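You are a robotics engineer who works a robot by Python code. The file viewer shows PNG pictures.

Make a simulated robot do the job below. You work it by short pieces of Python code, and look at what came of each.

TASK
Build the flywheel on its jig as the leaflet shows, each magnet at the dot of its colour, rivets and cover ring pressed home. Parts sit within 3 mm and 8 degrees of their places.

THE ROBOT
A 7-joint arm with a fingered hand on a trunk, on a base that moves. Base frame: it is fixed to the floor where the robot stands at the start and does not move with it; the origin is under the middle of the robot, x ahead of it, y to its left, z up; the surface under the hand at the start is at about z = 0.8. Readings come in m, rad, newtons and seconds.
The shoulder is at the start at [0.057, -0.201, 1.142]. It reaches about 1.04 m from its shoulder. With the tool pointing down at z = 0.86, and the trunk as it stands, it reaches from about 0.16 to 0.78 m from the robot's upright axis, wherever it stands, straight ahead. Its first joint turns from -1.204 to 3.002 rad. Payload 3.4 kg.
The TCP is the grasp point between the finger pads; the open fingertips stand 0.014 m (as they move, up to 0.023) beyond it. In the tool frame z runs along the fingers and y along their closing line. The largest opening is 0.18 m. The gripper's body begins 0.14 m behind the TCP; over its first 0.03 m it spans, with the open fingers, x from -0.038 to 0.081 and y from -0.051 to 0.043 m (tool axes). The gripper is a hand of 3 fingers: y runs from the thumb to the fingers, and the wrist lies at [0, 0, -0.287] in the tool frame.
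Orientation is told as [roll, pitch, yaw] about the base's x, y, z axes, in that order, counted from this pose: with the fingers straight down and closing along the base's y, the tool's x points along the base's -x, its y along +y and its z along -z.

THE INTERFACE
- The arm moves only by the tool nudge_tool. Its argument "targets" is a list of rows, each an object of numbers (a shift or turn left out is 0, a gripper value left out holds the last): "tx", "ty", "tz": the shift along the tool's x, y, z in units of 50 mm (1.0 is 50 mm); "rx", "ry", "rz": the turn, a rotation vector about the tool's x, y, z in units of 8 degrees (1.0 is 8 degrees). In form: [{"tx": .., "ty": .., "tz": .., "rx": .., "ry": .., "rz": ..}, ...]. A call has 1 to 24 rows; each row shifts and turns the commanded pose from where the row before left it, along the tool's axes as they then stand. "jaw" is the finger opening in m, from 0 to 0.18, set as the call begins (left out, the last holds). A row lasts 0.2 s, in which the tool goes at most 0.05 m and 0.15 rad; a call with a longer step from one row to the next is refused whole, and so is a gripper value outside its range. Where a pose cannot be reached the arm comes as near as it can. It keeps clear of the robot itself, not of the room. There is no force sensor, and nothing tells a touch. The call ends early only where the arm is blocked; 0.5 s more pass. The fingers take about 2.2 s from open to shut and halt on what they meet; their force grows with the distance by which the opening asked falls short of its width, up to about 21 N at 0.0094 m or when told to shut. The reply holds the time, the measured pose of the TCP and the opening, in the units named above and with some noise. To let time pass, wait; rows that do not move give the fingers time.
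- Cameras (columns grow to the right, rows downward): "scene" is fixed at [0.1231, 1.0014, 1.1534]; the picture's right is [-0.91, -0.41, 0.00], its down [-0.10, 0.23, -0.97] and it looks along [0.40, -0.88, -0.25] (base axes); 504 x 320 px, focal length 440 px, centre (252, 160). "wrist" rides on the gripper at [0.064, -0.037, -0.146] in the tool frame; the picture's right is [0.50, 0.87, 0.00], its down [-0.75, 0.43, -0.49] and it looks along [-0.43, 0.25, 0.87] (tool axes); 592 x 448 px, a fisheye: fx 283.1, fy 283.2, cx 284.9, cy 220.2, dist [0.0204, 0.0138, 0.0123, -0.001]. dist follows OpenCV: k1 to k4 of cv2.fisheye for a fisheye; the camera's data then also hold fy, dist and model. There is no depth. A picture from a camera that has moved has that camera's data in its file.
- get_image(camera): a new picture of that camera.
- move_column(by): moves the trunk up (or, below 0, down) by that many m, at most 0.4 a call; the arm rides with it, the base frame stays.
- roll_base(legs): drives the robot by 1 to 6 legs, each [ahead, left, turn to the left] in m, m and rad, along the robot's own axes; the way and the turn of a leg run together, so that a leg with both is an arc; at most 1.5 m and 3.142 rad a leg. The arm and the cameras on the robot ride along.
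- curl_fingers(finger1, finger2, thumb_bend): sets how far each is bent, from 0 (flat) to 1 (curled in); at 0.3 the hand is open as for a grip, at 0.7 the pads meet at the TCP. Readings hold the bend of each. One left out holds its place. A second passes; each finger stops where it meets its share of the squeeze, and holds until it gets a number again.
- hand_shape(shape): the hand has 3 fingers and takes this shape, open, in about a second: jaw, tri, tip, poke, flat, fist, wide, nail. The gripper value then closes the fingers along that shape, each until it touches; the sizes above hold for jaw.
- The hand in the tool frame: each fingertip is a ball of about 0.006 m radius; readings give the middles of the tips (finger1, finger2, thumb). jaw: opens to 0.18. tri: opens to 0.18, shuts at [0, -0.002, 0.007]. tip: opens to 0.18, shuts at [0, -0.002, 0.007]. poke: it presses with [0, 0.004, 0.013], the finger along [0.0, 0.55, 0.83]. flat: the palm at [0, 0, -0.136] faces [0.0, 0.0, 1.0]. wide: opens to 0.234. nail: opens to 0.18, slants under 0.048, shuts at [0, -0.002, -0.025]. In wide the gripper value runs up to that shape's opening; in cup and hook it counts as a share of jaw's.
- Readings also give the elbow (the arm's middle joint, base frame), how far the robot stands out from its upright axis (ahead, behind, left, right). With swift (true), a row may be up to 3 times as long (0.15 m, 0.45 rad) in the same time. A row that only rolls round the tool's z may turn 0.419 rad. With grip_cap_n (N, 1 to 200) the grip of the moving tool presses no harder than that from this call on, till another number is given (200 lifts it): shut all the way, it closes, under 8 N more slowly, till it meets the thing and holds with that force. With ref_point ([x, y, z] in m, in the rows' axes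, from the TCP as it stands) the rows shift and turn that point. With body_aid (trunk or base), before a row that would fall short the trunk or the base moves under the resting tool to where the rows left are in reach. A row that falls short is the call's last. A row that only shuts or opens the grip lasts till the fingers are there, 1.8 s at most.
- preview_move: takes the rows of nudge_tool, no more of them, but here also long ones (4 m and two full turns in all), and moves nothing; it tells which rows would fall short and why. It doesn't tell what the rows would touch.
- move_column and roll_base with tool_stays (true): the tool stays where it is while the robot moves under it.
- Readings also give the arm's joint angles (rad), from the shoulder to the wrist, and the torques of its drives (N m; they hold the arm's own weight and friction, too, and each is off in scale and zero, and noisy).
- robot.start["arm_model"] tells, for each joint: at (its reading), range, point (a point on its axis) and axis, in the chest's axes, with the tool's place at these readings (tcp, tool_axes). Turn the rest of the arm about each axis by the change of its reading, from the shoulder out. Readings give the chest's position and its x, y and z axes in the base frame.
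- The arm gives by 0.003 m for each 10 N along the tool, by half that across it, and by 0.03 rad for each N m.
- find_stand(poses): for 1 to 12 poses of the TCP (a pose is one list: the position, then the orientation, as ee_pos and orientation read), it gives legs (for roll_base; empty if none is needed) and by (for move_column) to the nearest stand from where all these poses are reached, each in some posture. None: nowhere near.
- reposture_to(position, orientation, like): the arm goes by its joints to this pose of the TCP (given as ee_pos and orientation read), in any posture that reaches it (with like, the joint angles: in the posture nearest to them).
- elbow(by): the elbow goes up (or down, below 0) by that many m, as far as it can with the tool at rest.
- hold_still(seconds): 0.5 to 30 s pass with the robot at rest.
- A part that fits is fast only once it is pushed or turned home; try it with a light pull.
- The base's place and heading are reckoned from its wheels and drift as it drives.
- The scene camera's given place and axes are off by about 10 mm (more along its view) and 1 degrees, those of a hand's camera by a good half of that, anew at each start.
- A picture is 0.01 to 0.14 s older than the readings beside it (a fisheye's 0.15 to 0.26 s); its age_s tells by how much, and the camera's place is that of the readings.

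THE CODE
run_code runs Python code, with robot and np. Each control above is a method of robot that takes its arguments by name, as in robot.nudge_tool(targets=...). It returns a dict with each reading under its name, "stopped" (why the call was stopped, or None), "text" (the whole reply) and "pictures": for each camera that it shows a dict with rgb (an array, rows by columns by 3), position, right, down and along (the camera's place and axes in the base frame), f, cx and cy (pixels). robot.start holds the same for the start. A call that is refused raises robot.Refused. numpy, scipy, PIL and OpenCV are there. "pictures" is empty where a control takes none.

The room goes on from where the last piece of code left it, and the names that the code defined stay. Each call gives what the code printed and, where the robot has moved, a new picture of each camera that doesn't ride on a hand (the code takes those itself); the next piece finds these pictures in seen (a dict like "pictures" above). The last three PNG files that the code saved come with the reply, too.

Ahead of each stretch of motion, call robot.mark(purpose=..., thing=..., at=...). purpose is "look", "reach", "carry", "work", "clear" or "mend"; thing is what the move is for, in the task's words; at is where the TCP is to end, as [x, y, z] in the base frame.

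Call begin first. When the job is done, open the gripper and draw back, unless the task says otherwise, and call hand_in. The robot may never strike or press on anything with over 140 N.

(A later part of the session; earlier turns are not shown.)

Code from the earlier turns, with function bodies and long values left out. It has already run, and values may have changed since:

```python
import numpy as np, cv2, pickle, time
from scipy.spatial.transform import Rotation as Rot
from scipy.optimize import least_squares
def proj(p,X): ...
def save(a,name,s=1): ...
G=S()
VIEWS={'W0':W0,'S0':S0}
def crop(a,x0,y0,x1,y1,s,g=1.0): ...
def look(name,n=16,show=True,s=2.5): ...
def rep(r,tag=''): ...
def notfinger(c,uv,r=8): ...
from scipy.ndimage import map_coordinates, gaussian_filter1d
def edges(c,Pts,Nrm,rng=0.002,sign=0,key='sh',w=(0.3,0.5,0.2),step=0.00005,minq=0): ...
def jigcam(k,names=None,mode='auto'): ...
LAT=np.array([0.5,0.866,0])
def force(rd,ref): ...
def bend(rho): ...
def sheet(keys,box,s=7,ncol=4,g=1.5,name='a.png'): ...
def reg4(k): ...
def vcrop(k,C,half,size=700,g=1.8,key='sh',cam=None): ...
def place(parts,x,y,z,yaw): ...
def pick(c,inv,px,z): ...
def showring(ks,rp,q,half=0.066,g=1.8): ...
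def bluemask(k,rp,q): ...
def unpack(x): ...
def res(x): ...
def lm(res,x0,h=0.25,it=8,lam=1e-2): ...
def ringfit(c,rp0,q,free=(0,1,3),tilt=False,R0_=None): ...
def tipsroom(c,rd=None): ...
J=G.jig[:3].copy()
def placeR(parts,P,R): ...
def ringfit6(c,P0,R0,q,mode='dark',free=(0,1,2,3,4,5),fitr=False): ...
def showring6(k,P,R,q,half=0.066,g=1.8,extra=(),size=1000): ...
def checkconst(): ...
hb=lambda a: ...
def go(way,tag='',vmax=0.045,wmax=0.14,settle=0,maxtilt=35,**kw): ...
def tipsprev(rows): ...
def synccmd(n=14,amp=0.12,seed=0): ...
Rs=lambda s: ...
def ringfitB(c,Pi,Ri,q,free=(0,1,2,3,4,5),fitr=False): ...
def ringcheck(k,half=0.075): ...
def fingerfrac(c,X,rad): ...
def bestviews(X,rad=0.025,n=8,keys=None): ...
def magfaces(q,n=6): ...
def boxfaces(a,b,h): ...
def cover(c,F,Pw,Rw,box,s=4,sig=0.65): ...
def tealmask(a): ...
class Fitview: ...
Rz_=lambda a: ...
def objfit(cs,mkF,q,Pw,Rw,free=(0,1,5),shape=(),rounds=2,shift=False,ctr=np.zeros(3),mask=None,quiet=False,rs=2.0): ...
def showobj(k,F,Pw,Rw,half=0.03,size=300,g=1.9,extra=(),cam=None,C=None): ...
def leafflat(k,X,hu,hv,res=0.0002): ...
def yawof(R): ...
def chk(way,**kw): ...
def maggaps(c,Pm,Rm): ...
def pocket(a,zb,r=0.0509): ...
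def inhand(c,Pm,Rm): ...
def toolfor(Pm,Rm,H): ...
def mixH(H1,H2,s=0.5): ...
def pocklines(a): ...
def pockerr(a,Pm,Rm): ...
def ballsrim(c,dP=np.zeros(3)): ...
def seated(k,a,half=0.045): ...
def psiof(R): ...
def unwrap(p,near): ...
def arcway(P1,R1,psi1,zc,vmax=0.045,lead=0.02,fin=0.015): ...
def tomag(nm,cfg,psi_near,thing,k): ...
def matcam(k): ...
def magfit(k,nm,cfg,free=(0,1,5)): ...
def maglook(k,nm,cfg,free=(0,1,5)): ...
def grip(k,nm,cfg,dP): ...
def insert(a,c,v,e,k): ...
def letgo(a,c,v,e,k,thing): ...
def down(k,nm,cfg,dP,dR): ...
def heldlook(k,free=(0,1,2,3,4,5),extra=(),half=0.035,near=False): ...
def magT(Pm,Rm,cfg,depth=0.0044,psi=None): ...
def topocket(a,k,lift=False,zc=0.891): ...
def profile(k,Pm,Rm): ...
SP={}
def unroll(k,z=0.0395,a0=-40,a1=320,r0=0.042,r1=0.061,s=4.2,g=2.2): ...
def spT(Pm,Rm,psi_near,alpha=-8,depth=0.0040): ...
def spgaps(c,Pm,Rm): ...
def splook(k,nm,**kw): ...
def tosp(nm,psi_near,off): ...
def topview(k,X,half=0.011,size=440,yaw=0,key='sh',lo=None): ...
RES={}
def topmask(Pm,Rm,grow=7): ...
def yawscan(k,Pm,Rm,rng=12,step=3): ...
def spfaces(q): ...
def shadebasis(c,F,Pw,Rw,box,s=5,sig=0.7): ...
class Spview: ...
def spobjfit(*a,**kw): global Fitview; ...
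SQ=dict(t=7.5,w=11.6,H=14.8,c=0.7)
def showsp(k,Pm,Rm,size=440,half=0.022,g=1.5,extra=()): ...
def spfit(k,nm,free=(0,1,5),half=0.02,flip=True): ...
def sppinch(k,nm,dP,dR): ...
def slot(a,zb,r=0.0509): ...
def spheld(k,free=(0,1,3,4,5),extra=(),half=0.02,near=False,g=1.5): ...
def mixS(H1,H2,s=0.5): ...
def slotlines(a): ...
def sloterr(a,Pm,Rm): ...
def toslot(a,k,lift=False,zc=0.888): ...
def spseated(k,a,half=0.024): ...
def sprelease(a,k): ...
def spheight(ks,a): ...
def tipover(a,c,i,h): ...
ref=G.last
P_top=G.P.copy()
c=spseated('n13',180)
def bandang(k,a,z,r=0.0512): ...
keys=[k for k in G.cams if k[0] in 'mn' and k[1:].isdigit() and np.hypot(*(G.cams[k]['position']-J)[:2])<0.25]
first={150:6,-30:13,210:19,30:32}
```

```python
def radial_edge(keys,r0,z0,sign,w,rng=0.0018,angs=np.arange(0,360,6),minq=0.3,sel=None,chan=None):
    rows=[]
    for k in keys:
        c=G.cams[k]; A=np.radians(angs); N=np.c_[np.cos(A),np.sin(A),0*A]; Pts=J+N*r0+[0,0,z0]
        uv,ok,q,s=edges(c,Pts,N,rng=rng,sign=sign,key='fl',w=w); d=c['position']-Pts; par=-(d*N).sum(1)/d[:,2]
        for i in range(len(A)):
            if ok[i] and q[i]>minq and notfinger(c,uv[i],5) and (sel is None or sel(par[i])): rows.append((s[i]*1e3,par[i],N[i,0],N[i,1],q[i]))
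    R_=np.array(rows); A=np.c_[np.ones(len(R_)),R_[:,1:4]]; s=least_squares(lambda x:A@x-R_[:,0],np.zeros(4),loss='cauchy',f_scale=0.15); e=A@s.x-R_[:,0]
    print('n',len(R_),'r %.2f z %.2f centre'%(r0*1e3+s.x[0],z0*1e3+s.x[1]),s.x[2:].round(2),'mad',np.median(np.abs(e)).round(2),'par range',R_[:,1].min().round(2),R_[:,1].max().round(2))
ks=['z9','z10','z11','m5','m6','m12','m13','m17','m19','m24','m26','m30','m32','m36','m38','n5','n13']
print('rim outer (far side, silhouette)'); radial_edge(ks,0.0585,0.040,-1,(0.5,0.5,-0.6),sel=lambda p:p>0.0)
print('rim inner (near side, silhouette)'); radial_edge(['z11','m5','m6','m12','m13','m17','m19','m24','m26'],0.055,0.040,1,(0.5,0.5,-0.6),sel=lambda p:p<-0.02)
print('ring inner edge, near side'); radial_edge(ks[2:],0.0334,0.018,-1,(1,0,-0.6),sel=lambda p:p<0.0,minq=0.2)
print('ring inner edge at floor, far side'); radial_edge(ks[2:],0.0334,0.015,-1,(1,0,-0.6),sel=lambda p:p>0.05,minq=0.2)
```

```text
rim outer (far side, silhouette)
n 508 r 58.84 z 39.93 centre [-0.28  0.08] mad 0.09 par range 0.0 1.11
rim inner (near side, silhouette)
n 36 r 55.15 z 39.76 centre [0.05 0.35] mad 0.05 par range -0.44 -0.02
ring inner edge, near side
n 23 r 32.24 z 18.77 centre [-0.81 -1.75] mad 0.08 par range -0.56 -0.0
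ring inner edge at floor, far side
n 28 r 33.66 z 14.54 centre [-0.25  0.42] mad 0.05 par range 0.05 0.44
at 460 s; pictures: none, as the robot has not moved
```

```python
ZMT=0.0415
def slotlines(a):
    t=np.radians(np.linspace(a-35,a+35,30)); arc=lambda r,z:J+np.c_[r*np.cos(t),r*np.sin(t),0*t+z]
    L=[arc(0.0551,0.0399),arc(0.0587,0.0399)]
    for s in(-1,1):
        tt=np.radians(a+0.4+s*np.linspace(7,22,5)); L.append(J+np.vstack([np.c_[0.0474*np.cos(tt),0.0474*np.sin(tt),0*tt+ZMT][::-1],np.c_[0.0544*np.cos(tt),0.0544*np.sin(tt),0*tt+ZMT]]))
    return L
def slot(a,zb,r=0.0509): return J+[-0.0001,0.0001,0]+[r*np.cos(np.radians(a+0.4)),r*np.sin(np.radians(a+0.4)),zb+SQ['H']*5e-4],Rz_(a+0.4)
def sloterr(a,Pm,Rm):
    Pt,Rt=slot(a,ZMT); B=Pm-Rm[:,2]*SQ['H']*5e-4; v=Rt.T@(B-(Pt-[0,0,SQ['H']*5e-4]))*1e3; e=np.degrees(Rot.from_matrix(Rt.T@Rm).as_rotvec()); print('  bottom: radial %.1f tangential %.1f over the magnets %.1f; tilt about n %.1f, top outward %.1f, yaw %.1f'%(*v,*e)); return v,e
def toslot(a,k,lift=False,zc=0.888):
    Tp,Rp=toolfor(*slot(a,ZMT+0.0028),G.H); Tc=Tp-G.offj; Rc=Rot.from_rotvec(np.radians([-0.3,0,0.0])).as_matrix()@Rp; G.psi=unwrap(psiof(G.R),G.psi); psi=unwrap(psiof(Rc),G.psi)
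    P_sv=G.P.copy(); pre=[]
    if lift:
        pre=[(G.P+[0,0,0.006],G.R.copy(),0.003),(G.P+[0,0,0.035],G.R.copy(),0.012)]; G.P=pre[-1][0].copy()
    way=pre+arcway(Tc+[0,0,0.005],Rc,psi,zc,vmax=0.04,lead=0.025)+[(Tc,Rc)]; G.P=P_sv
    print([np.round((w[0]+G.offj+w[1]@G.H[0]-J)*1e3-[0,0,7.4]).tolist() for w in way[-6:]])
    assert chk(way); r=go(way,'carry',settle=4); G.psi=psi; assert not r['stopped']
    c,Pm,Rm=spheld(k,free=(0,1,5),near=True,extra=slotlines(a),half=0.022,g=1.9); v,e=sloterr(a,Pm,Rm); P_,R_=c['tool']; sloterr(a,P_+R_@G.H[0],R_@G.H[1]); return c,v,e
def spseated(k,a,half=0.024):
    p=look(k,n=24,show=False); c=jigcam(k); Pt,Rt=slot(a,ZMT-SQ['H']*1e-3)
    save(np.hstack([showsp(k,Pt,Rt,size=600,g=1.8,extra=slotlines(a),half=half),vcrop(k,Pt,half,size=600,g=1.8)[0]]),'a.png'); return c
def tosp(nm,psi_near,off):
    Tg,Rg,psi=spT(*SP[nm],psi_near); Th=Tg-off+[0,0,0.014]
    robot.mark(purpose='reach',thing='spacer',at=(Tg-off).tolist()); G.psi=unwrap(psiof(G.R),G.psi)
    P_sv=G.P.copy(); G.P=np.r_[G.P[:2],max(G.P[2],0.877)]; way=[(G.P.copy(),G.R.copy(),0.010)]+arcway(Th+[0,0,0.008],Rg,psi,0.884,fin=0.02)+[(Th,Rg,0.01)]; G.P=P_sv
    assert chk(way); r=go(way,'reach',settle=4); G.psi=psi; assert not r['stopped']
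G.offj=np.array([-0.003,0.0024,0.001])
tosp('D',30,np.array([-0.003,0.004,0.0025]))
dP,dR=splook('n14','D')
save(crop(VIEWS['n14']['sh'],0,0,592,448,2,1.2),'b.png')
```

```text
reach t=463.8 pos=[0.5997 0.4331 0.8376] err_mm=[1.  1.8 5.7] rpy=[ 4.5 -7.1 29.8] rerr=[0.48 0.06 0.27] w=0.0107 stop=None
   q [1.541, 0.325, -1.4, 1.511, 1.4, -1.536, -0.93] tips [[0.0116, 0.0069, 0.0054], [-0.0393, 0.0233, 0.0062], [-0.0001, -0.016, 0.0067]] bend [0.67, 0.52, 0.66]
n14 cam-tool [0.5982 0.4336 0.8363] minus cmd [-0.53  2.26  4.4 ] [0.54 0.05 0.17]
n14 [('rk0', np.float32(3.18), [-1.5, 0.1])]
n14 ['rk0'] d [-0.7  0.3  0.1] [-0.    0.   -0.01] res 0.01 tool-cmd [-3.8  4.6  4.5]
  pos [0.5951 0.4336 0.806 ] rpy [  0.    0.  148.4] {} fit 0.185 
  flipped:  pos [0.5953 0.4335 0.806 ] rpy [  0.    0.  -29.8] {} fit 0.197 
  moved [0.5 0.3 0. ]
  to go [  1.3  -0.3 -16. ] [-0.54 -0.05 -1.57]
  tips in the spacer frame (n,t,z) [[13.0, 1.9, 19.3], [-12.7, 2.5, 18.9]]
at 464 s; pictures: scene, a.png, b.png
```

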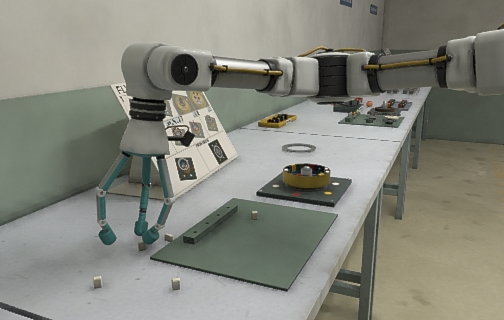

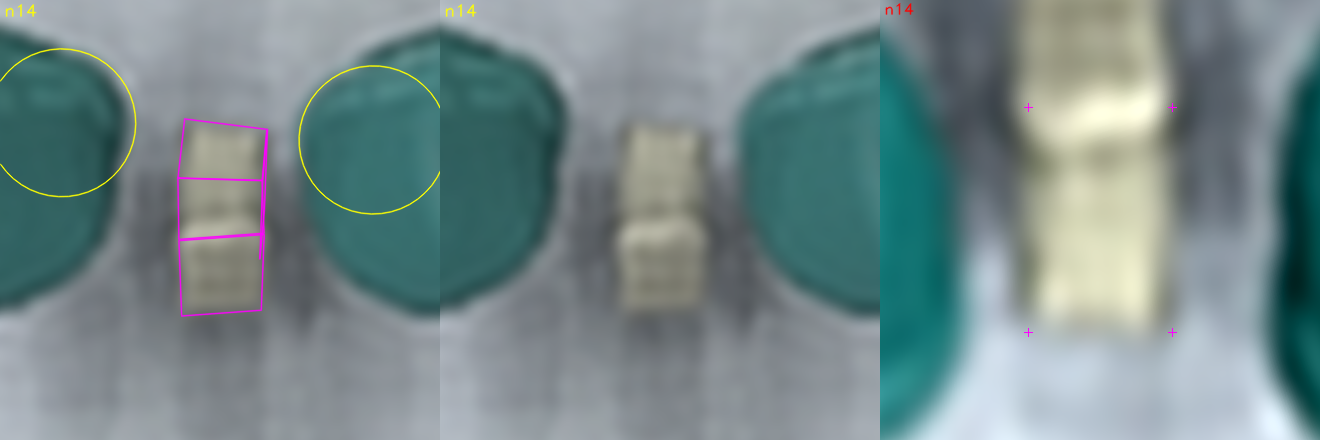

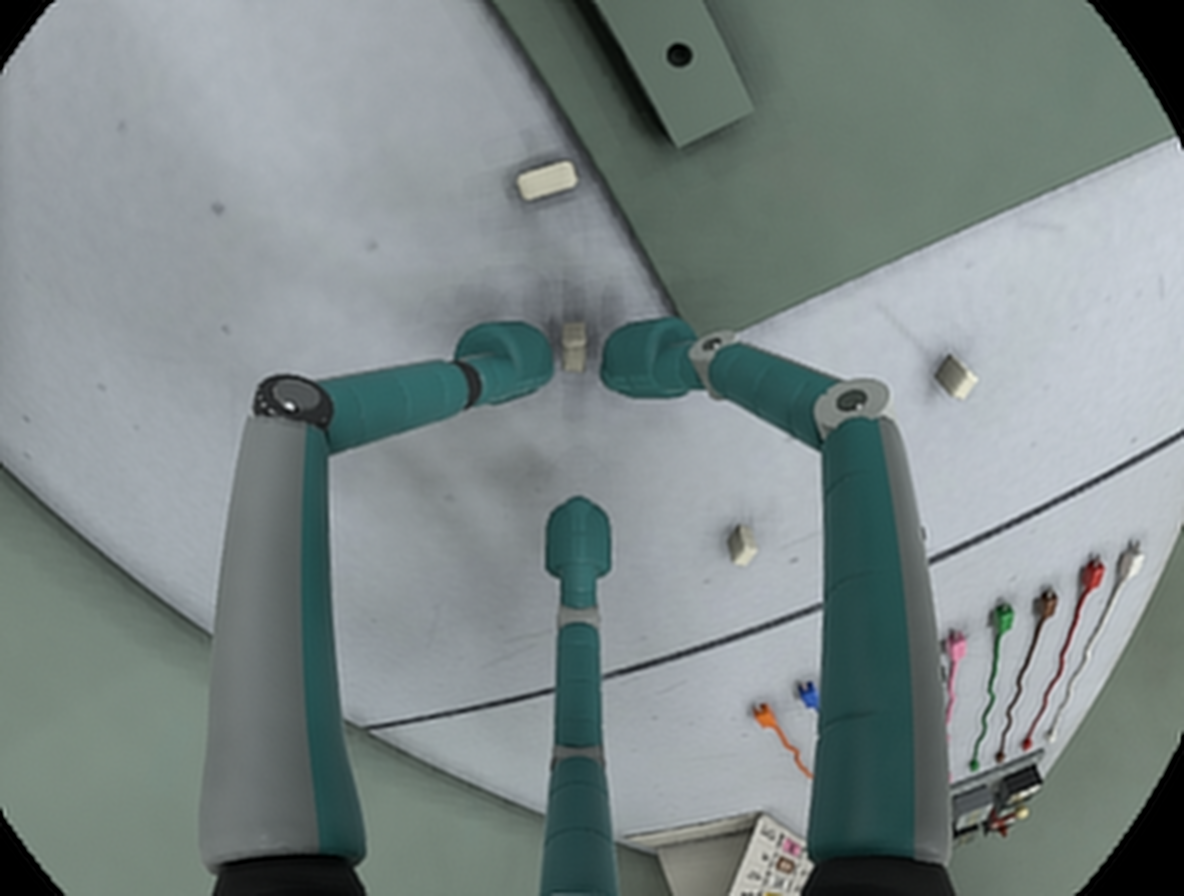

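```python
def midshift(c,Pm,Rm):
    t=np.array(tipsroom(c))[[0,2]]; n=Rm[:,0]; P_,R_=c['tool']; m=t.mean(0)-P_; L=R_@LAT; return -(m@L)*L
c=G.cams['n14']; ms=midshift(c,*SP['D']); print(ms)
r=go([(G.P+(dP+ms)*[1,1,0.4],dR@G.R,0.008),(G.P+dP+ms+[0,0,0.0003],dR@G.R,0.008)],'down',settle=3,grip_cap_n=3)
dP,dR=splook('n15','D'); print(midshift(G.cams['n15'],*SP['D']))
```

```text
[-9.22341172e-04  5.32978639e-04  5.88976161e-06]
down t=465.1 pos=[0.5981 0.4324 0.8213] err_mm=[-1.   0.9  5.1] rpy=[ 4.  -6.9 28.1] rerr=[0.51 0.08 0.07] w=0.0107 stop=None
   q [1.52, 0.323, -1.414, 1.511, 1.372, -1.522, -0.897] tips [[0.0116, 0.0069, 0.0054], [-0.0393, 0.0233, 0.0062], [-0.0001, -0.016, 0.0067]] bend [0.67, 0.52, 0.66]
n15 cam-tool [0.5967 0.4334 0.8204] minus cmd [-2.45  1.91  4.24] [ 0.53 -0.01  0.09]
n15 [('rk0', np.float32(3.21), [1.4, -2.0])]
n15 ['rk0'] d [ 1.   0.5 -0.1] [ 0. -0.  0.] res 0.01 tool-cmd [-4.   4.5  4.1]
  pos [0.5946 0.4334 0.806 ] rpy [  0.    0.  150.5] {} fit 0.292 
  flipped:  pos [0.5947 0.4333 0.806 ] rpy [  0.    0.  -28.4] {} fit 0.305 
  moved [-0.5 -0.2  0. ]
  to go [ 0.6 -0.6  0.1] [0.   0.05 2.12]
  tips in the spacer frame (n,t,z) [[12.7, 0.6, 3.1], [-12.9, 2.8, 3.0]]
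[-9.06733565e-04  5.59149132e-04 -8.03422220e-07]
at 465 s; pictures: scene, a.png
```

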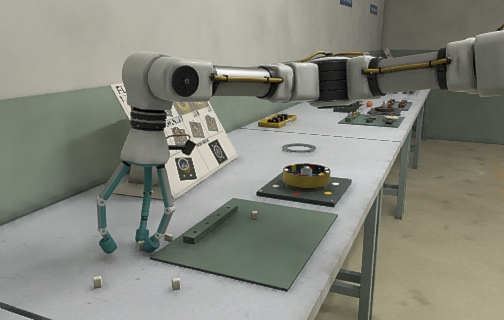

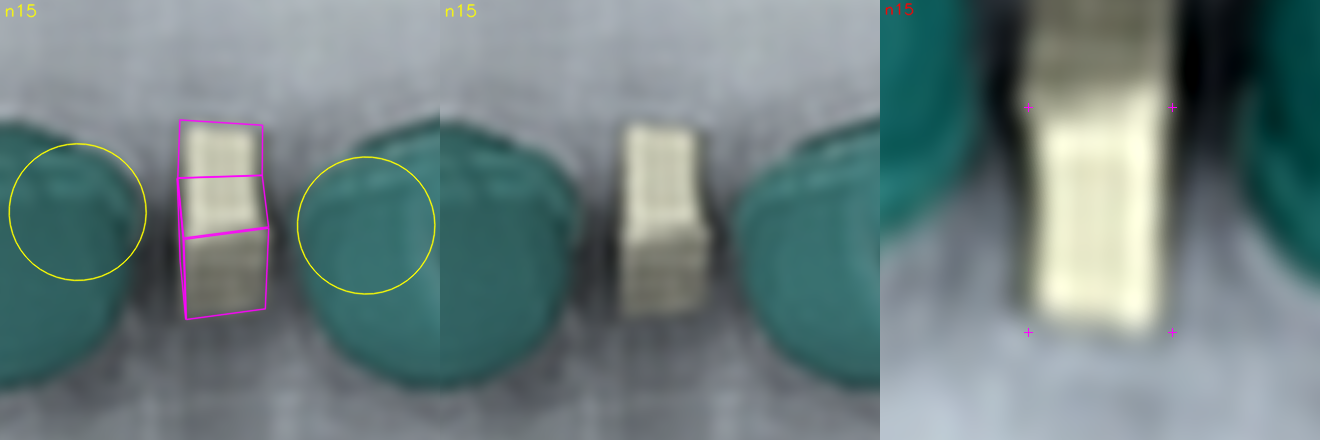

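```python
def sppinch(k,nm,f1=10.0,th=9.3):
    r=robot.curl_fingers(finger1=bend(f1),thumb_bend=bend(th)); rep(r,'pinch')
    r=go([(G.P,None)],'wait',settle=1)
    splook(k,nm,flip=False); c=G.cams[k]; G.H=inhand(c,*SP[nm]); t=np.array(tipsroom(c))[[0,2]]; d=np.linalg.norm(t[0]-t[1])*1e3; print('  tip distance',round(d,1)); return d
d=sppinch('n16','D',10.3,9.3)
```

```text
pinch t=466.5 pos=[0.5981 0.4323 0.8214] err_mm=[-1.   0.8  5.2] rpy=[ 4.  -6.9 28.1] rerr=[0.51 0.08 0.07] w=0.0036 stop=None
   q [1.52, 0.323, -1.414, 1.511, 1.372, -1.522, -0.897] tips [[0.0079, 0.0045, 0.0066], [-0.0393, 0.0233, 0.0062], [0.0001, -0.0132, 0.007]] bend [0.69, 0.52, 0.67]
wait t=467.2 pos=[0.5981 0.4323 0.8215] err_mm=[-1.   0.8  5.3] rpy=[ 4.  -6.9 28.1] rerr=[0.51 0.08 0.07] w=0.003 stop=None
   q [1.52, 0.323, -1.414, 1.511, 1.372, -1.522, -0.897] tips [[0.0073, 0.0042, 0.007], [-0.0393, 0.0233, 0.0062], [0.0001, -0.0132, 0.007]] bend [0.69, 0.52, 0.67]
n16 cam-tool [0.5967 0.4333 0.8206] minus cmd [-2.44  1.83  4.35] [ 0.54 -0.01  0.1 ]
n16 [('rk0', np.float32(3.22), [1.7, -1.0])]
n16 ['rk0'] d [ 0.9  0.1 -0.1] [ 0.   -0.    0.01] res 0.01 tool-cmd [-4.1  4.   4.2]
  pos [0.5961 0.4343 0.806 ] rpy [  0.   0. 137.] {} fit 0.329 
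  moved [1.6 0.9 0. ]
  to go [ 2.7  0.5 -0. ] [  0.     0.06 -11.39]
  tips in the spacer frame (n,t,z) [[8.5, 2.6, 3.6], [-10.3, 1.3, 3.2]]
  tip distance 18.8
at 467 s; pictures: scene, a.png
```

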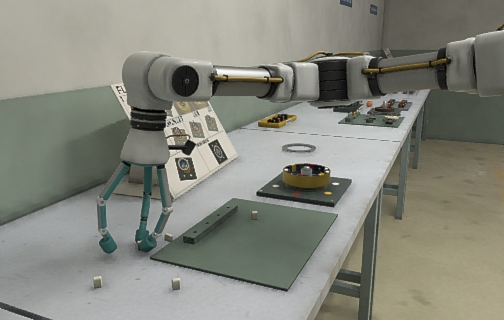

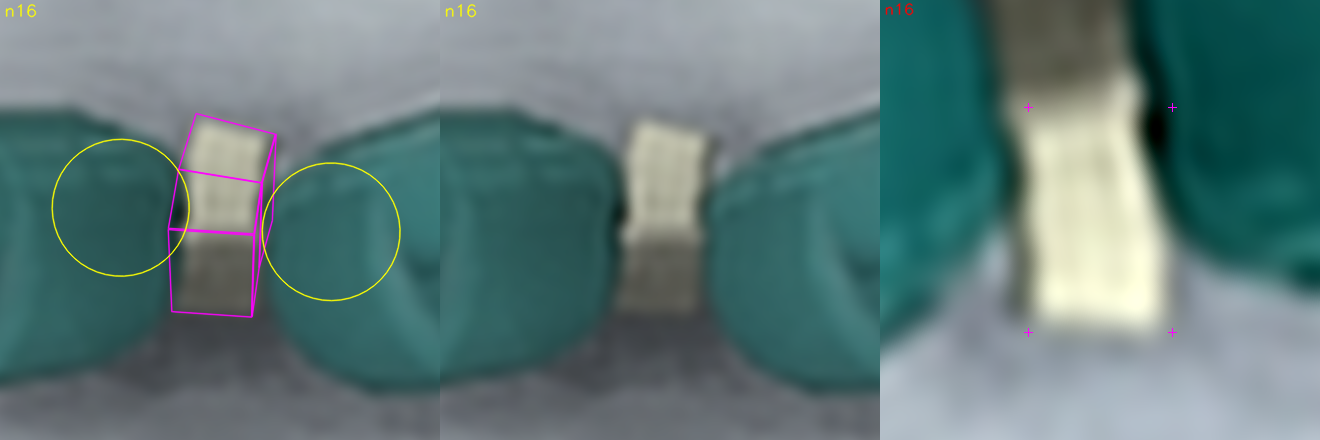

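```python
r=robot.curl_fingers(thumb_bend=bend(6.5)); rep(r,'thumb')
splook('n17','D',flip=False); c=G.cams['n17']; G.H=inhand(c,*SP['D']); t=np.array(tipsroom(c))[[0,2]]; print(np.linalg.norm(t[0]-t[1]))
sheet(['n15','n16','n17'],(265,160,315,210),9,3,1.6,'b.png')
```

```text
thumb t=468.6 pos=[0.5981 0.4323 0.8214] err_mm=[-1.   0.8  5.2] rpy=[ 4.  -6.9 28.1] rerr=[0.51 0.08 0.07] w=0.0019 stop=None
   q [1.52, 0.323, -1.414, 1.511, 1.372, -1.522, -0.897] tips [[0.0091, 0.006, 0.0076], [-0.0393, 0.0233, 0.0062], [0.0004, -0.0087, 0.0072]] bend [0.68, 0.52, 0.7]
n17 cam-tool [0.5967 0.4334 0.8205] minus cmd [-2.44  1.93  4.25] [ 0.54 -0.01  0.1 ]
n17 [('rk0', np.float32(3.22), [1.7, -0.9])]
n17 ['rk0'] d [ 0.9  0.  -0.1] [ 0.   -0.    0.01] res 0.01 tool-cmd [-4.1  4.   4.1]
  pos [0.5961 0.4337 0.806 ] rpy [  0.    0.  128.8] {} fit 0.737 
  moved [-0.  -0.7  0. ]
  to go [ 2.9 -0.4  0.1] [ 1.000e-02  6.000e-02 -1.955e+01]
  tips in the spacer frame (n,t,z) [[10.7, 4.7, 3.4], [-5.3, -1.2, 3.4]]
0.017081569014584113
at 469 s; pictures: scene, a.png, b.png
```

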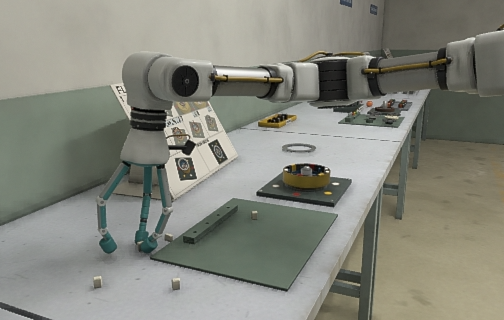

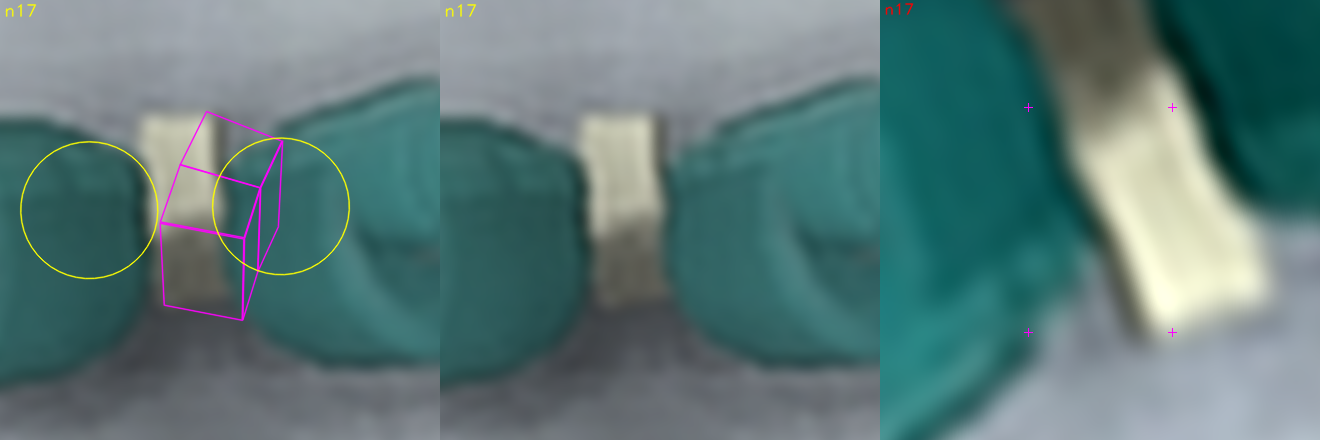

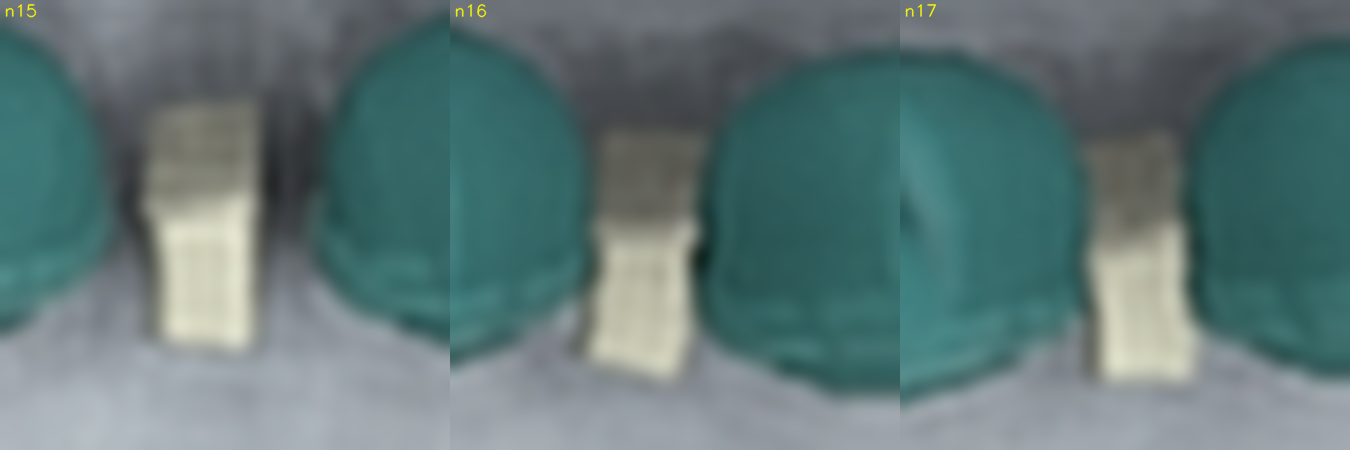

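```python
c=G.cams['n17']; Pm=np.r_[0.5946,0.4334,0.806]; Rm=Rz_(152); Pm=Pm+Rm[:,0]*0.002-Rm[:,1]*0.002
q1,Pm,Rm=spobjfit([c],spfaces,SQ,Pm,Rm,rounds=3,free=(0,1,3,4,5),rs=4); spgaps(c,Pm,Rm); G.H=inhand(c,Pm,Rm)
Tp,Rp=toolfor(*slot(120,ZMT+0.002),G.H)
robot.mark(purpose='carry',thing='spacer',at=(Tp-G.offj-[0,0,0.008]).tolist())
r=go([(G.P+[0,0,0.006],None,0.003),(G.P+[0,0,0.035],None,0.012)],'lift',settle=3)
c,Pm,Rm=spheld('n18',half=0.016); print(np.degrees(Rot.from_matrix(Rz_(-yawof(Rm))@Rm).as_rotvec()))
```

```text
pos [0.594  0.4364 0.806 ] rpy [  1.6   0.8 157.4] {} fit 0.397 
  tips in the spacer frame (n,t,z) [[8.6, 0.9, 3.4], [-8.3, 3.4, 3.2]]
lift t=470.3 pos=[0.5991 0.4322 0.8567] err_mm=[-0.   0.7  5.5] rpy=[ 4.  -6.9 28.1] rerr=[0.51 0.08 0.07] w=0.0019 stop=None
   q [1.562, 0.319, -1.381, 1.515, 1.407, -1.573, -0.894] tips [[0.0091, 0.006, 0.0076], [-0.0393, 0.0233, 0.0062], [-0.0005, -0.0075, 0.0084]] bend [0.68, 0.52, 0.7]
n18 cam-tool [0.598  0.4321 0.857 ] minus cmd [-1.12  0.62  5.81] [ 0.55 -0.06  0.16]
n18 [('rk0', np.float32(3.14), [0.0, -2.1])]
n18 ['rk0'] d [ 0.6  1.1 -0. ] [ 0. -0. -0.] res 0.01 tool-cmd [-3.1  3.7  5.8]
  pos [0.5947 0.4362 0.8427] rpy [  2.4  -1.9 157.5] {} fit 0.419 
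  vs expected [-0.4  0.   0. ] [ 0.8 -2.7  0.2]
  tips in the spacer frame (n,t,z) [[8.4, 0.8, 3.0], [-8.1, 1.9, 3.8]]
[ 2.37425571 -1.90491929  0.03947786]
at 470 s; pictures: scene, a.png
```

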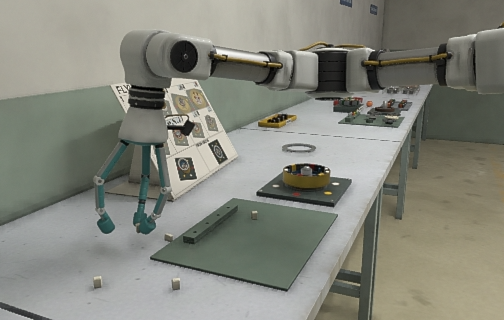

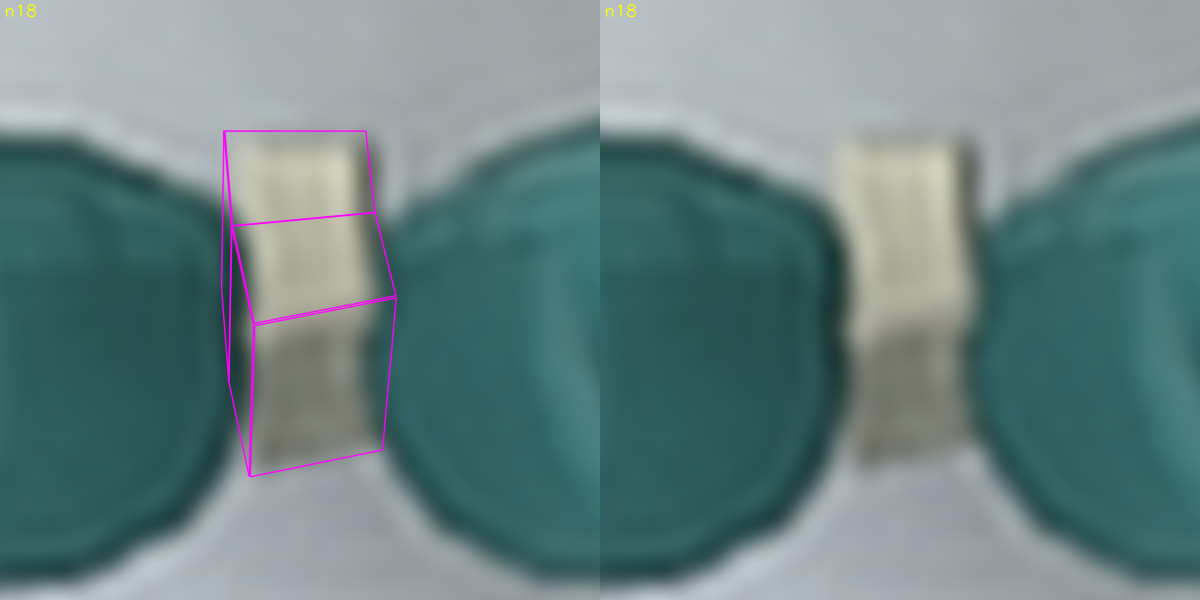

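```python
G.H=mixS(inhand(c,Pm,Rz_(yawof(Rm))),inhand(c,Pm,Rm),0.3)
c,v,e=toslot(120,'n19')
```

```text
[[23.0, 143.0, 58.0], [8.0, 113.0, 58.0], [-5.0, 86.0, 58.0], [-16.0, 63.0, 55.0], [-26.0, 44.0, 49.0], [-26.0, 44.0, 44.0]]
carry t=474.2 pos=[0.4026 0.0383 0.8773] err_mm=[-0.4  1.3  2.7] rpy=[ 3.9 -8.  -9.1] rerr=[ 0.2  -0.01 -0.14] w=0.0018 stop=None
   q [1.4, 1.44, -1.21, 2.306, 1.504, -1.522, -0.559] tips [[0.0091, 0.006, 0.0076], [-0.0393, 0.0233, 0.0062], [-0.0005, -0.0075, 0.0084]] bend [0.68, 0.52, 0.7]
n19 cam-tool [0.4021 0.0382 0.8768] minus cmd [-0.89  1.2   2.21] [ 0.2   0.04 -0.08]
n19 ['L4', 'L6', 'Yn', 'Wn', 'Rr'] d [-0.5  0.3 -0.1] [ 0.01  0.   -0.03] res 0.17 tool-cmd [-4.   3.6  2.1]
  pos [0.3992 0.0416 0.8624] rpy [1.00e-01 1.00e-01 1.22e+02] {} fit 0.732 
  vs expected [ 0.4 -0.4  0. ] [-0.   0.   1.7]
  tips in the spacer frame (n,t,z) [[8.9, 0.6, 3.3], [-7.6, 2.2, 3.6]]
  bottom: radial 0.9 tangential 0.1 over the magnets 3.9; tilt about n 0.1, top outward 0.1, yaw 1.6
  bottom: radial 1.5 tangential 0.3 over the magnets 3.9; tilt about n 0.1, top outward 0.1, yaw -0.1
at 474 s; pictures: scene, a.png
```

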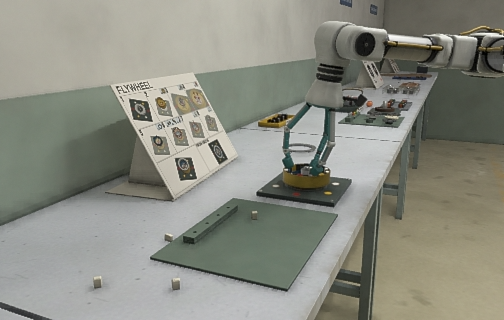

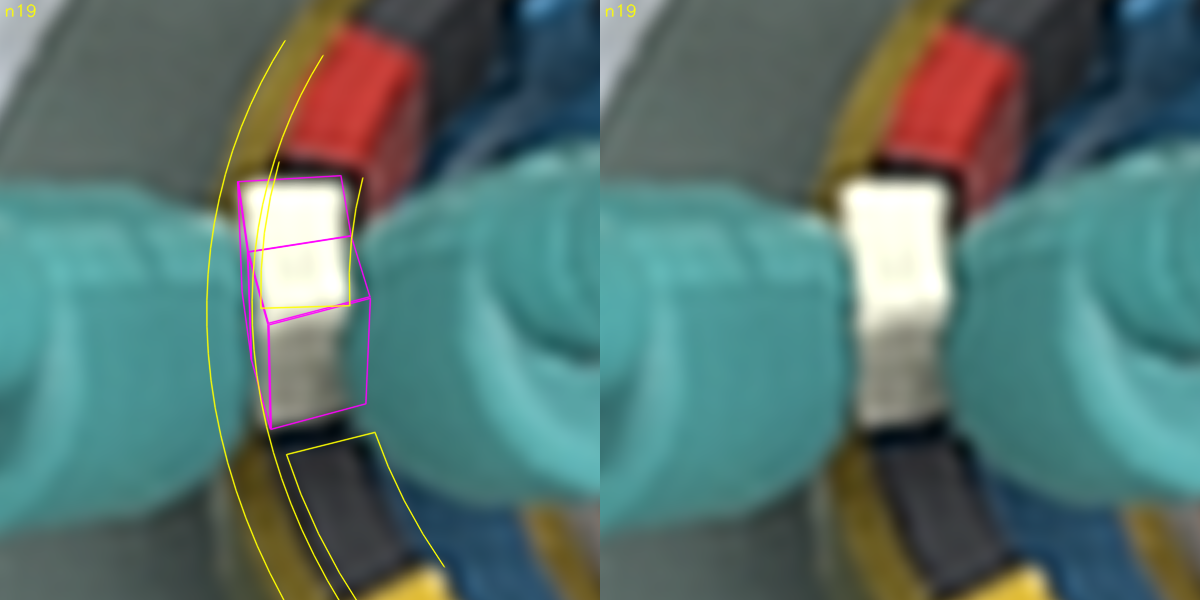

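```python
def mouth(a,k,v,yaw=0.0,h=1.0):
    Pt,Rt=slot(a,0); dP=-Rt@np.array([v[0],v[1],v[2]-h])*1e-3
    r=go([(G.P+dP*[1,1,0.5],Rz_(-yaw)@G.R),(G.P+dP,None)],'mouth',settle=3)
    p=look(k,n=30,show=False); c=jigcam(k); P_,R_=c['tool']; Pm,Rm=P_+R_@G.H[0],R_@G.H[1]; v,e=sloterr(a,Pm,Rm); print('  rim clearance',np.round(ballsrim(c),1))
    save(np.hstack([showsp(k,Pm,Rm,size=600,half=0.018,extra=slotlines(a),g=1.9),vcrop(k,Pm,0.018,size=600,g=1.9)[0]]),'a.png'); return c,v,e
def ballsrim(c,dP=np.zeros(3)):
    out=[]
    for t in tipsroom(c):
        d=t+dP-J; r=np.hypot(d[0],d[1]); dr=max(0.055-r,r-0.0587,0); out.append(round((np.hypot(dr,max(d[2]-0.0399,0))-0.0061)*1e3,1))
    return out
c,v,e=mouth(120,'n20',[1.4,0.2,3.9],h=1.5)
```

```text
mouth t=475.3 pos=[0.404  0.0364 0.8755] err_mm=[0.1 0.6 3.3] rpy=[ 3.9 -8.  -9.1] rerr=[ 0.2  -0.01 -0.14] w=0.0018 stop=None
   q [1.395, 1.442, -1.211, 2.302, 1.499, -1.515, -0.564] tips [[0.0091, 0.006, 0.0076], [-0.0393, 0.0233, 0.0062], [-0.0005, -0.0075, 0.0084]] bend [0.68, 0.52, 0.7]
n20 cam-tool [0.4013 0.0355 0.8731] minus cmd [-2.6  -0.3   0.94] [ 0.24  0.04 -0.03]
n20 ['L4', 'L6', 'Yn', 'Wn', 'Rr'] d [0.9 1.3 1. ] [ 0.   -0.01 -0.06] res 0.14 tool-cmd [-4.3  3.1  1.9]
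  bottom: radial -0.2 tangential 0.6 over the magnets 1.3; tilt about n 0.1, top outward 0.0, yaw -0.1
  rim clearance [ 7.5 15.7 12.5]
at 475 s; pictures: scene, a.png
```

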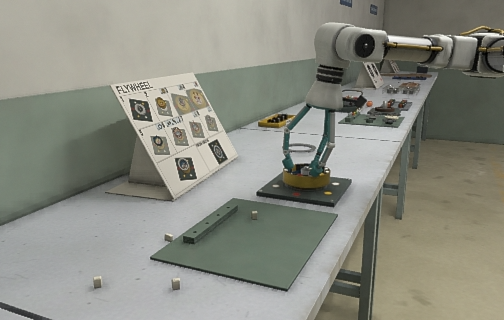

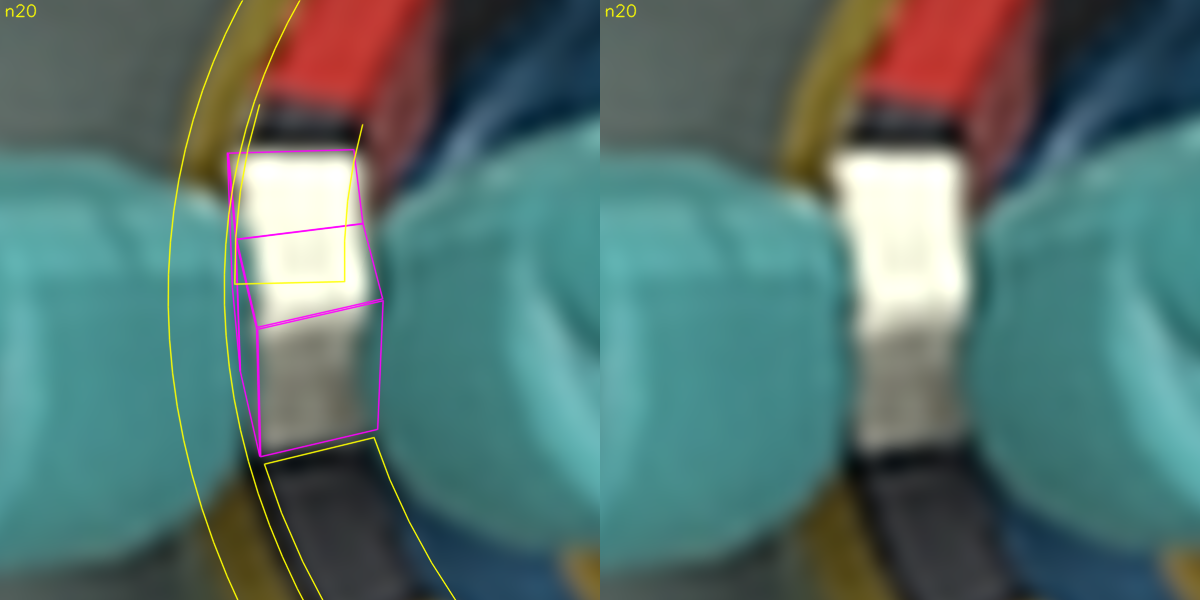

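```python
def spin(a,k,c,v):
    Pt,Rt=slot(a,0); dP=-Rt@np.array([v[0],v[1],0])*1e-3; dz=-0.003
    while min(ballsrim(c,dP+[0,0,dz]))>0.7 and dz>-0.012: dz-=0.0001
    ref=G.last
    r=go([(G.P+dP,None),(G.P+dP+[0,0,dz],None,0.002)],'in',settle=3); print('  F',force(G.last,ref))
    p=look(k,n=30,show=False); c=jigcam(k); P_,R_=c['tool']; Pm,Rm=P_+R_@G.H[0],R_@G.H[1]; v,e=sloterr(a,Pm,Rm); print('  rim clearance',np.round(ballsrim(c),1))
    save(np.hstack([showsp(k,Pm,Rm,size=600,half=0.018,extra=slotlines(a),g=1.9),vcrop(k,Pm,0.018,size=600,g=1.9)[0]]),'a.png'); return c,v,e
c,v,e=spin(120,'n21',c,[-0.1,0.55,0])
```

```text
in t=477.0 pos=[0.4047 0.0359 0.8687] err_mm=[ 0.4 -0.3  3.3] rpy=[ 3.9 -8.  -9.1] rerr=[ 0.2  -0.01 -0.14] w=0.0018 stop=None
   q [1.382, 1.44, -1.218, 2.3, 1.484, -1.501, -0.562] tips [[0.0091, 0.006, 0.0076], [-0.0393, 0.0233, 0.0062], [-0.0005, -0.0075, 0.0084]] bend [0.68, 0.52, 0.7]
  F [ 0.2  0.  -0.3]
n21 cam-tool [0.4037 0.0367 0.8675] minus cmd [-0.56  0.51  2.1 ] [ 0.13  0.09 -0.14]
n21 ['L4', 'L6', 'Yn', 'Wn', 'Rr'] d [-0.4  0.7  0.2] [ 0.04 -0.07  0.02] res 0.18 tool-cmd [-3.5  3.3  2.3]
  bottom: radial -0.3 tangential -0.7 over the magnets -5.1; tilt about n 0.1, top outward 0.1, yaw -0.1
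  rim clearance [1.  9.6 8.4]
at 477 s; pictures: scene, a.png
```

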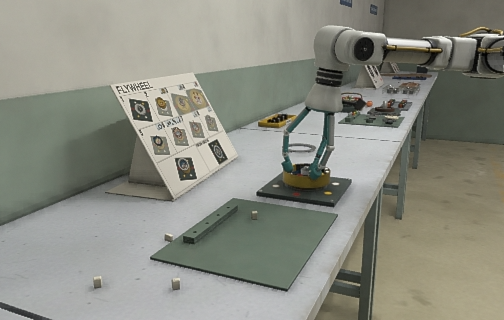

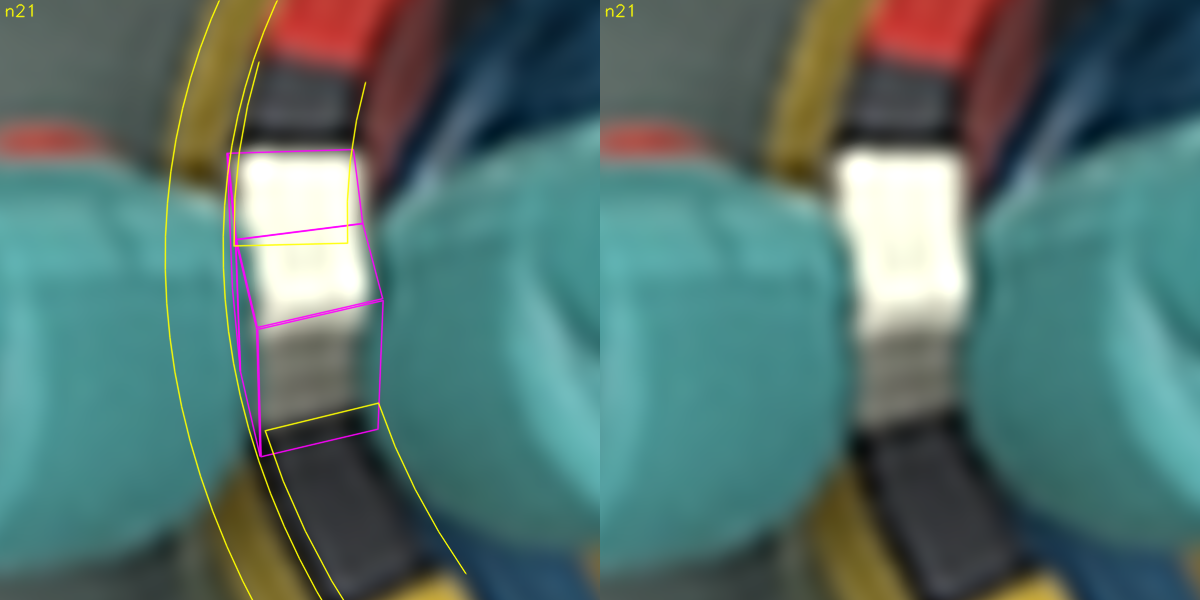

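```python
def sprelease(a,k):
    robot.mark(purpose='clear',thing='spacer',at=(G.P+[0,0,0.012]).tolist())
    r=robot.curl_fingers(finger1=bend(16.5),thumb_bend=bend(15.5)); rep(r,'open')
    r=go([(G.P+[0,0,0.010],None,0.005)],'up',settle=3)
    return spseated(k,a)
c=sprelease(120,'n22')
```

```text
open t=478.3 pos=[0.4047 0.0358 0.8688] err_mm=[ 0.4 -0.4  3.4] rpy=[ 3.9 -8.  -9.1] rerr=[ 0.2  -0.01 -0.14] w=0.0119 stop=None
   q [1.382, 1.44, -1.218, 2.3, 1.484, -1.501, -0.562] tips [[0.0127, 0.0075, 0.0086], [-0.0393, 0.0233, 0.0062], [-0.0003, -0.0147, 0.0072]] bend [0.66, 0.52, 0.66]
up t=479.3 pos=[0.4047 0.0359 0.8786] err_mm=[ 0.4 -0.3  3.2] rpy=[ 3.9 -8.  -9.1] rerr=[ 0.2  -0.01 -0.14] w=0.012 stop=None
   q [1.396, 1.438, -1.203, 2.3, 1.504, -1.522, -0.562] tips [[0.0127, 0.0075, 0.0086], [-0.0393, 0.0233, 0.0062], [-0.0003, -0.0147, 0.0072]] bend [0.66, 0.52, 0.66]
n22 cam-tool [0.4033 0.0369 0.8774] minus cmd [-1.06  0.67  2.02] [ 0.26 -0.    0.03]
n22 ['L4', 'L6', 'Yn', 'Wn', 'Rr'] d [-0.2  0.5 -0.1] [ 0.01  0.   -0.11] res 0.09 tool-cmd [-3.9  3.3  1.9]
at 479 s; pictures: scene, a.png
```

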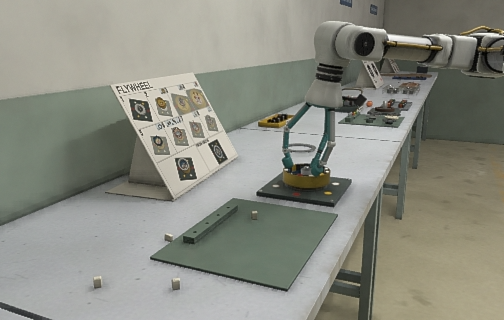

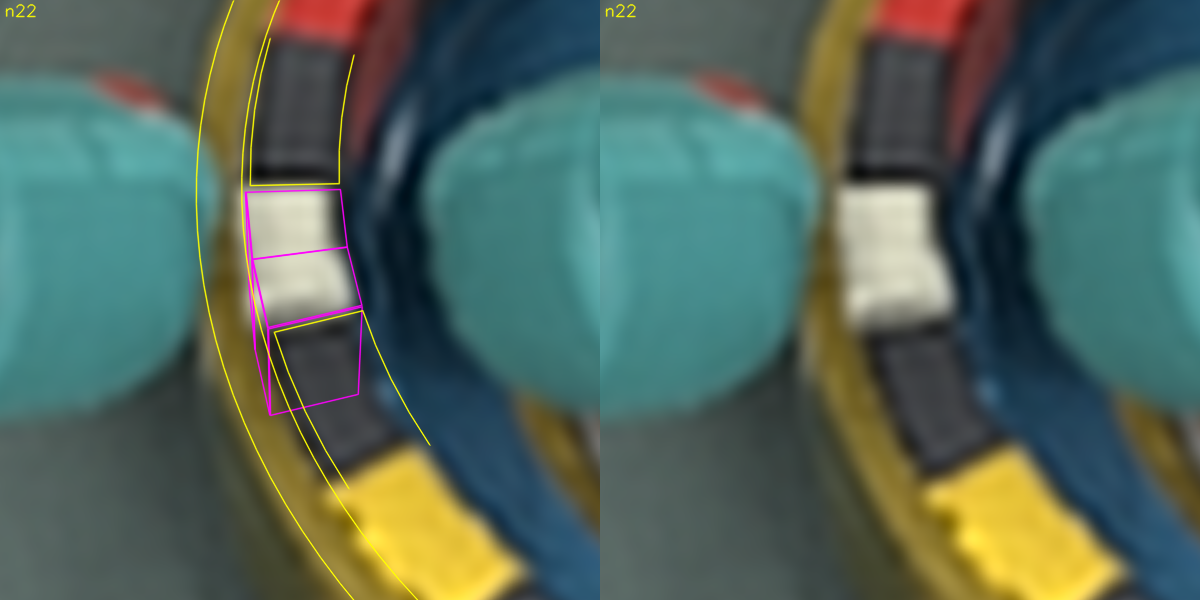

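```python
def lying(n,side=1):
    """wedge lying on a narrow face, outward direction n; body z along the bench"""
    h=np.degrees(SQ['w']/2/50.8); R=Rz_(n)@Rot.from_euler('x',90,degrees=True).as_matrix()   # body y up
    return R@Rot.from_euler('z',h,degrees=True).as_matrix()
for n in(77,257):
    R=lying(n); print(n,np.round(R@np.array([-np.sin(0.114),-np.cos(0.114),0]),2))
ks=['n14','n15','n18','v3','d6','u2','m29','m2']; cs=[G.cams[k] for k in ks]; RC={}
for n in(77,257):
    RC[n]=spobjfit(cs,spfaces,SQ,np.r_[0.5733,0.3806,0.8035],lying(n),free=(0,1,2,5),shape=('H',),rounds=2,shift=True,rs=4)
rows=[np.hstack([vcrop(k,RC[77][1],0.014,size=220,g=1.4)[0] for k in ks[:6]])]+[np.hstack([showsp(k,*RC[n][1:],size=220,half=0.014,g=1.4) for k in ks[:6]]) for n in RC]
save(np.vstack(rows),'a.png')
for nm,ks in(('E',['n14','n15','n18','v3','m34']),('F',['n14','n15','n18','m29','m27','v3'])):
    cs=[G.cams[k] for k in ks]
    for flip in(0,180):
        print(nm,flip,end=' '); RES[nm,flip]=spobjfit(cs,spfaces,SQ,SP[nm][0],Rz_(flip)@SP[nm][1],free=(0,1,5),rounds=2,shift=True,rs=4)
```

```text
77 [ 0.  0. -1.]
257 [-0. -0. -1.]
  pos [0.573  0.3807 0.8051] rpy [90.  -6.5 76.5] {'H': np.float64(16.2)} fit 0.235 [-0.2  0.2  0.1 -0.  -0.2  0.5  0.  -0.1 -0.6 -0.3  0.4 -1.1  0.4 -1.1
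  1.1 -0.1]
  pos [0.5717 0.3789 0.8075] rpy [  90.    -6.5 -103.1] {'H': np.float64(16.3)} fit 0.49 [-0.7  0.4 -0.2  0.3 -0.7  0.9 -0.4  0.3 -1.6 -0.6  0.8 -3.1  1.4 -2.1
  2.1 -0.3]
E 0   pos [0.5782 0.5605 0.806 ] rpy [  0.    0.  130.2] {} fit 0.336 [-0.2  0.5 -0.  -0.3  0.3  1.1  0.2  0.1  0.1  0. ]
E 180   pos [0.5783 0.5607 0.806 ] rpy [  0.   0. -47.] {} fit 0.319 [-0.3  0.3 -0.1 -0.5  0.1  0.8  0.1 -0.1 -0.3 -0.1]
F 0   pos [0.4659 0.5164 0.806 ] rpy [  0.    0.  -48.1] {} fit 0.417 [-0.1  0.5 -0.2 -0.1  0.5  0.7 -0.2  0.7  0.   0.7  0.2  0.3]
F 180   pos [0.4664 0.516  0.806 ] rpy [  0.    0.  130.4] {} fit 0.469 [ 0.3  0.7  0.1  0.2  0.9  0.9  0.2 -0.1  0.4 -0.   0.8  0.2]
at 479 s; pictures: a.png
```

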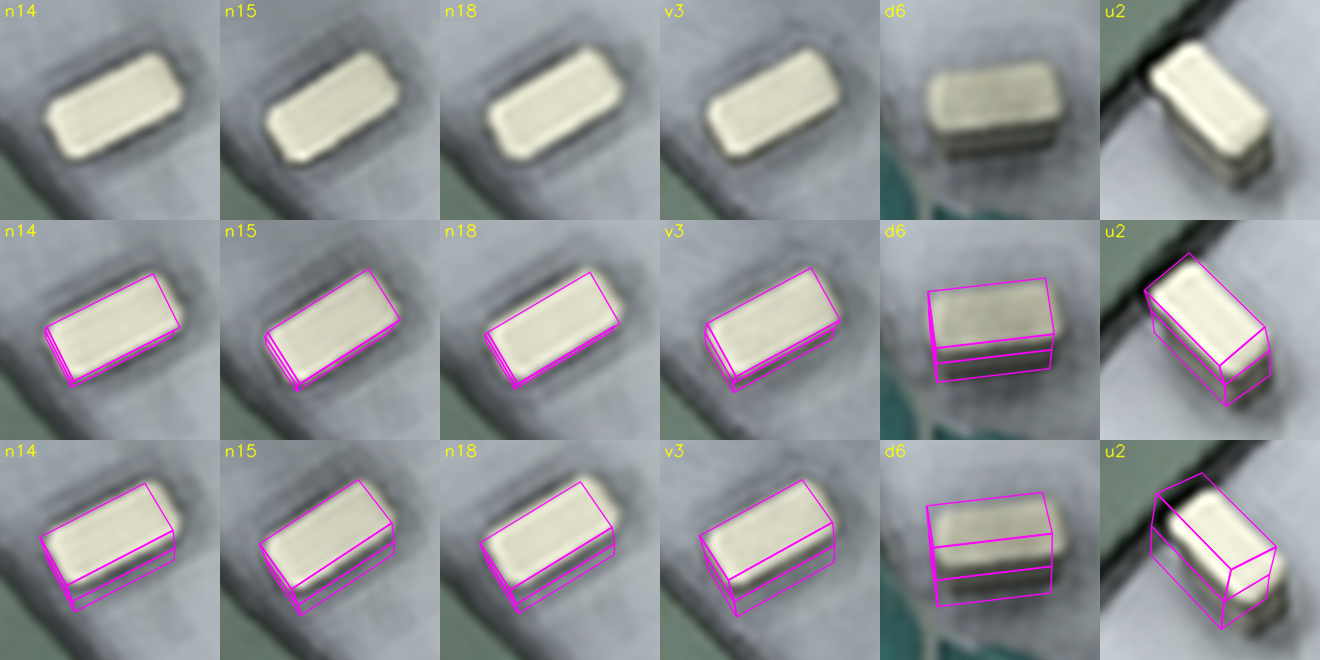

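```python
SP['C']=RC[77][1:]
SP['E']=(np.r_[0.5781,0.5604,0.806],Rz_(-46.5)); SP['F']=(np.r_[0.4662,0.5162,0.806],Rz_(-48))
tosp('E',13,np.array([-0.0035,0.004,0.0045]))
dP,dR=splook('n23','E')
save(crop(VIEWS['n23']['sh'],0,0,592,448,2,1.2),'b.png')
```

```text
reach t=483.6 pos=[0.5843 0.5584 0.8354] err_mm=[1.  0.4 5.5] rpy=[ 4.4 -7.  12.9] rerr=[ 0.34  0.01 -0.32] w=0.012 stop=None
   q [1.548, 0.044, -1.435, 1.344, 1.326, -1.538, -0.52] tips [[0.0127, 0.0075, 0.0086], [-0.0393, 0.0233, 0.0062], [0.0002, -0.0152, 0.0069]] bend [0.66, 0.52, 0.66]
n23 cam-tool [0.583  0.5594 0.8343] minus cmd [-0.24  1.39  4.41] [ 0.27  0.07 -0.24]
n23 []
n23 no known points; tool-cmd [-2.8  3.5  4.4]
  pos [0.579  0.5599 0.806 ] rpy [  0.    0.  -48.8] {} fit 0.223 
  flipped:  pos [0.579  0.5601 0.806 ] rpy [  0.    0.  129.6] {} fit 0.238 
  moved [ 0.9 -0.5  0. ]
  to go [  0.3  -0.  -13.9] [-0.27 -0.06 -2.07]
  tips in the spacer frame (n,t,z) [[-12.9, -2.6, 17.1], [13.0, -2.1, 16.9]]
at 484 s; pictures: scene, a.png, b.png
```

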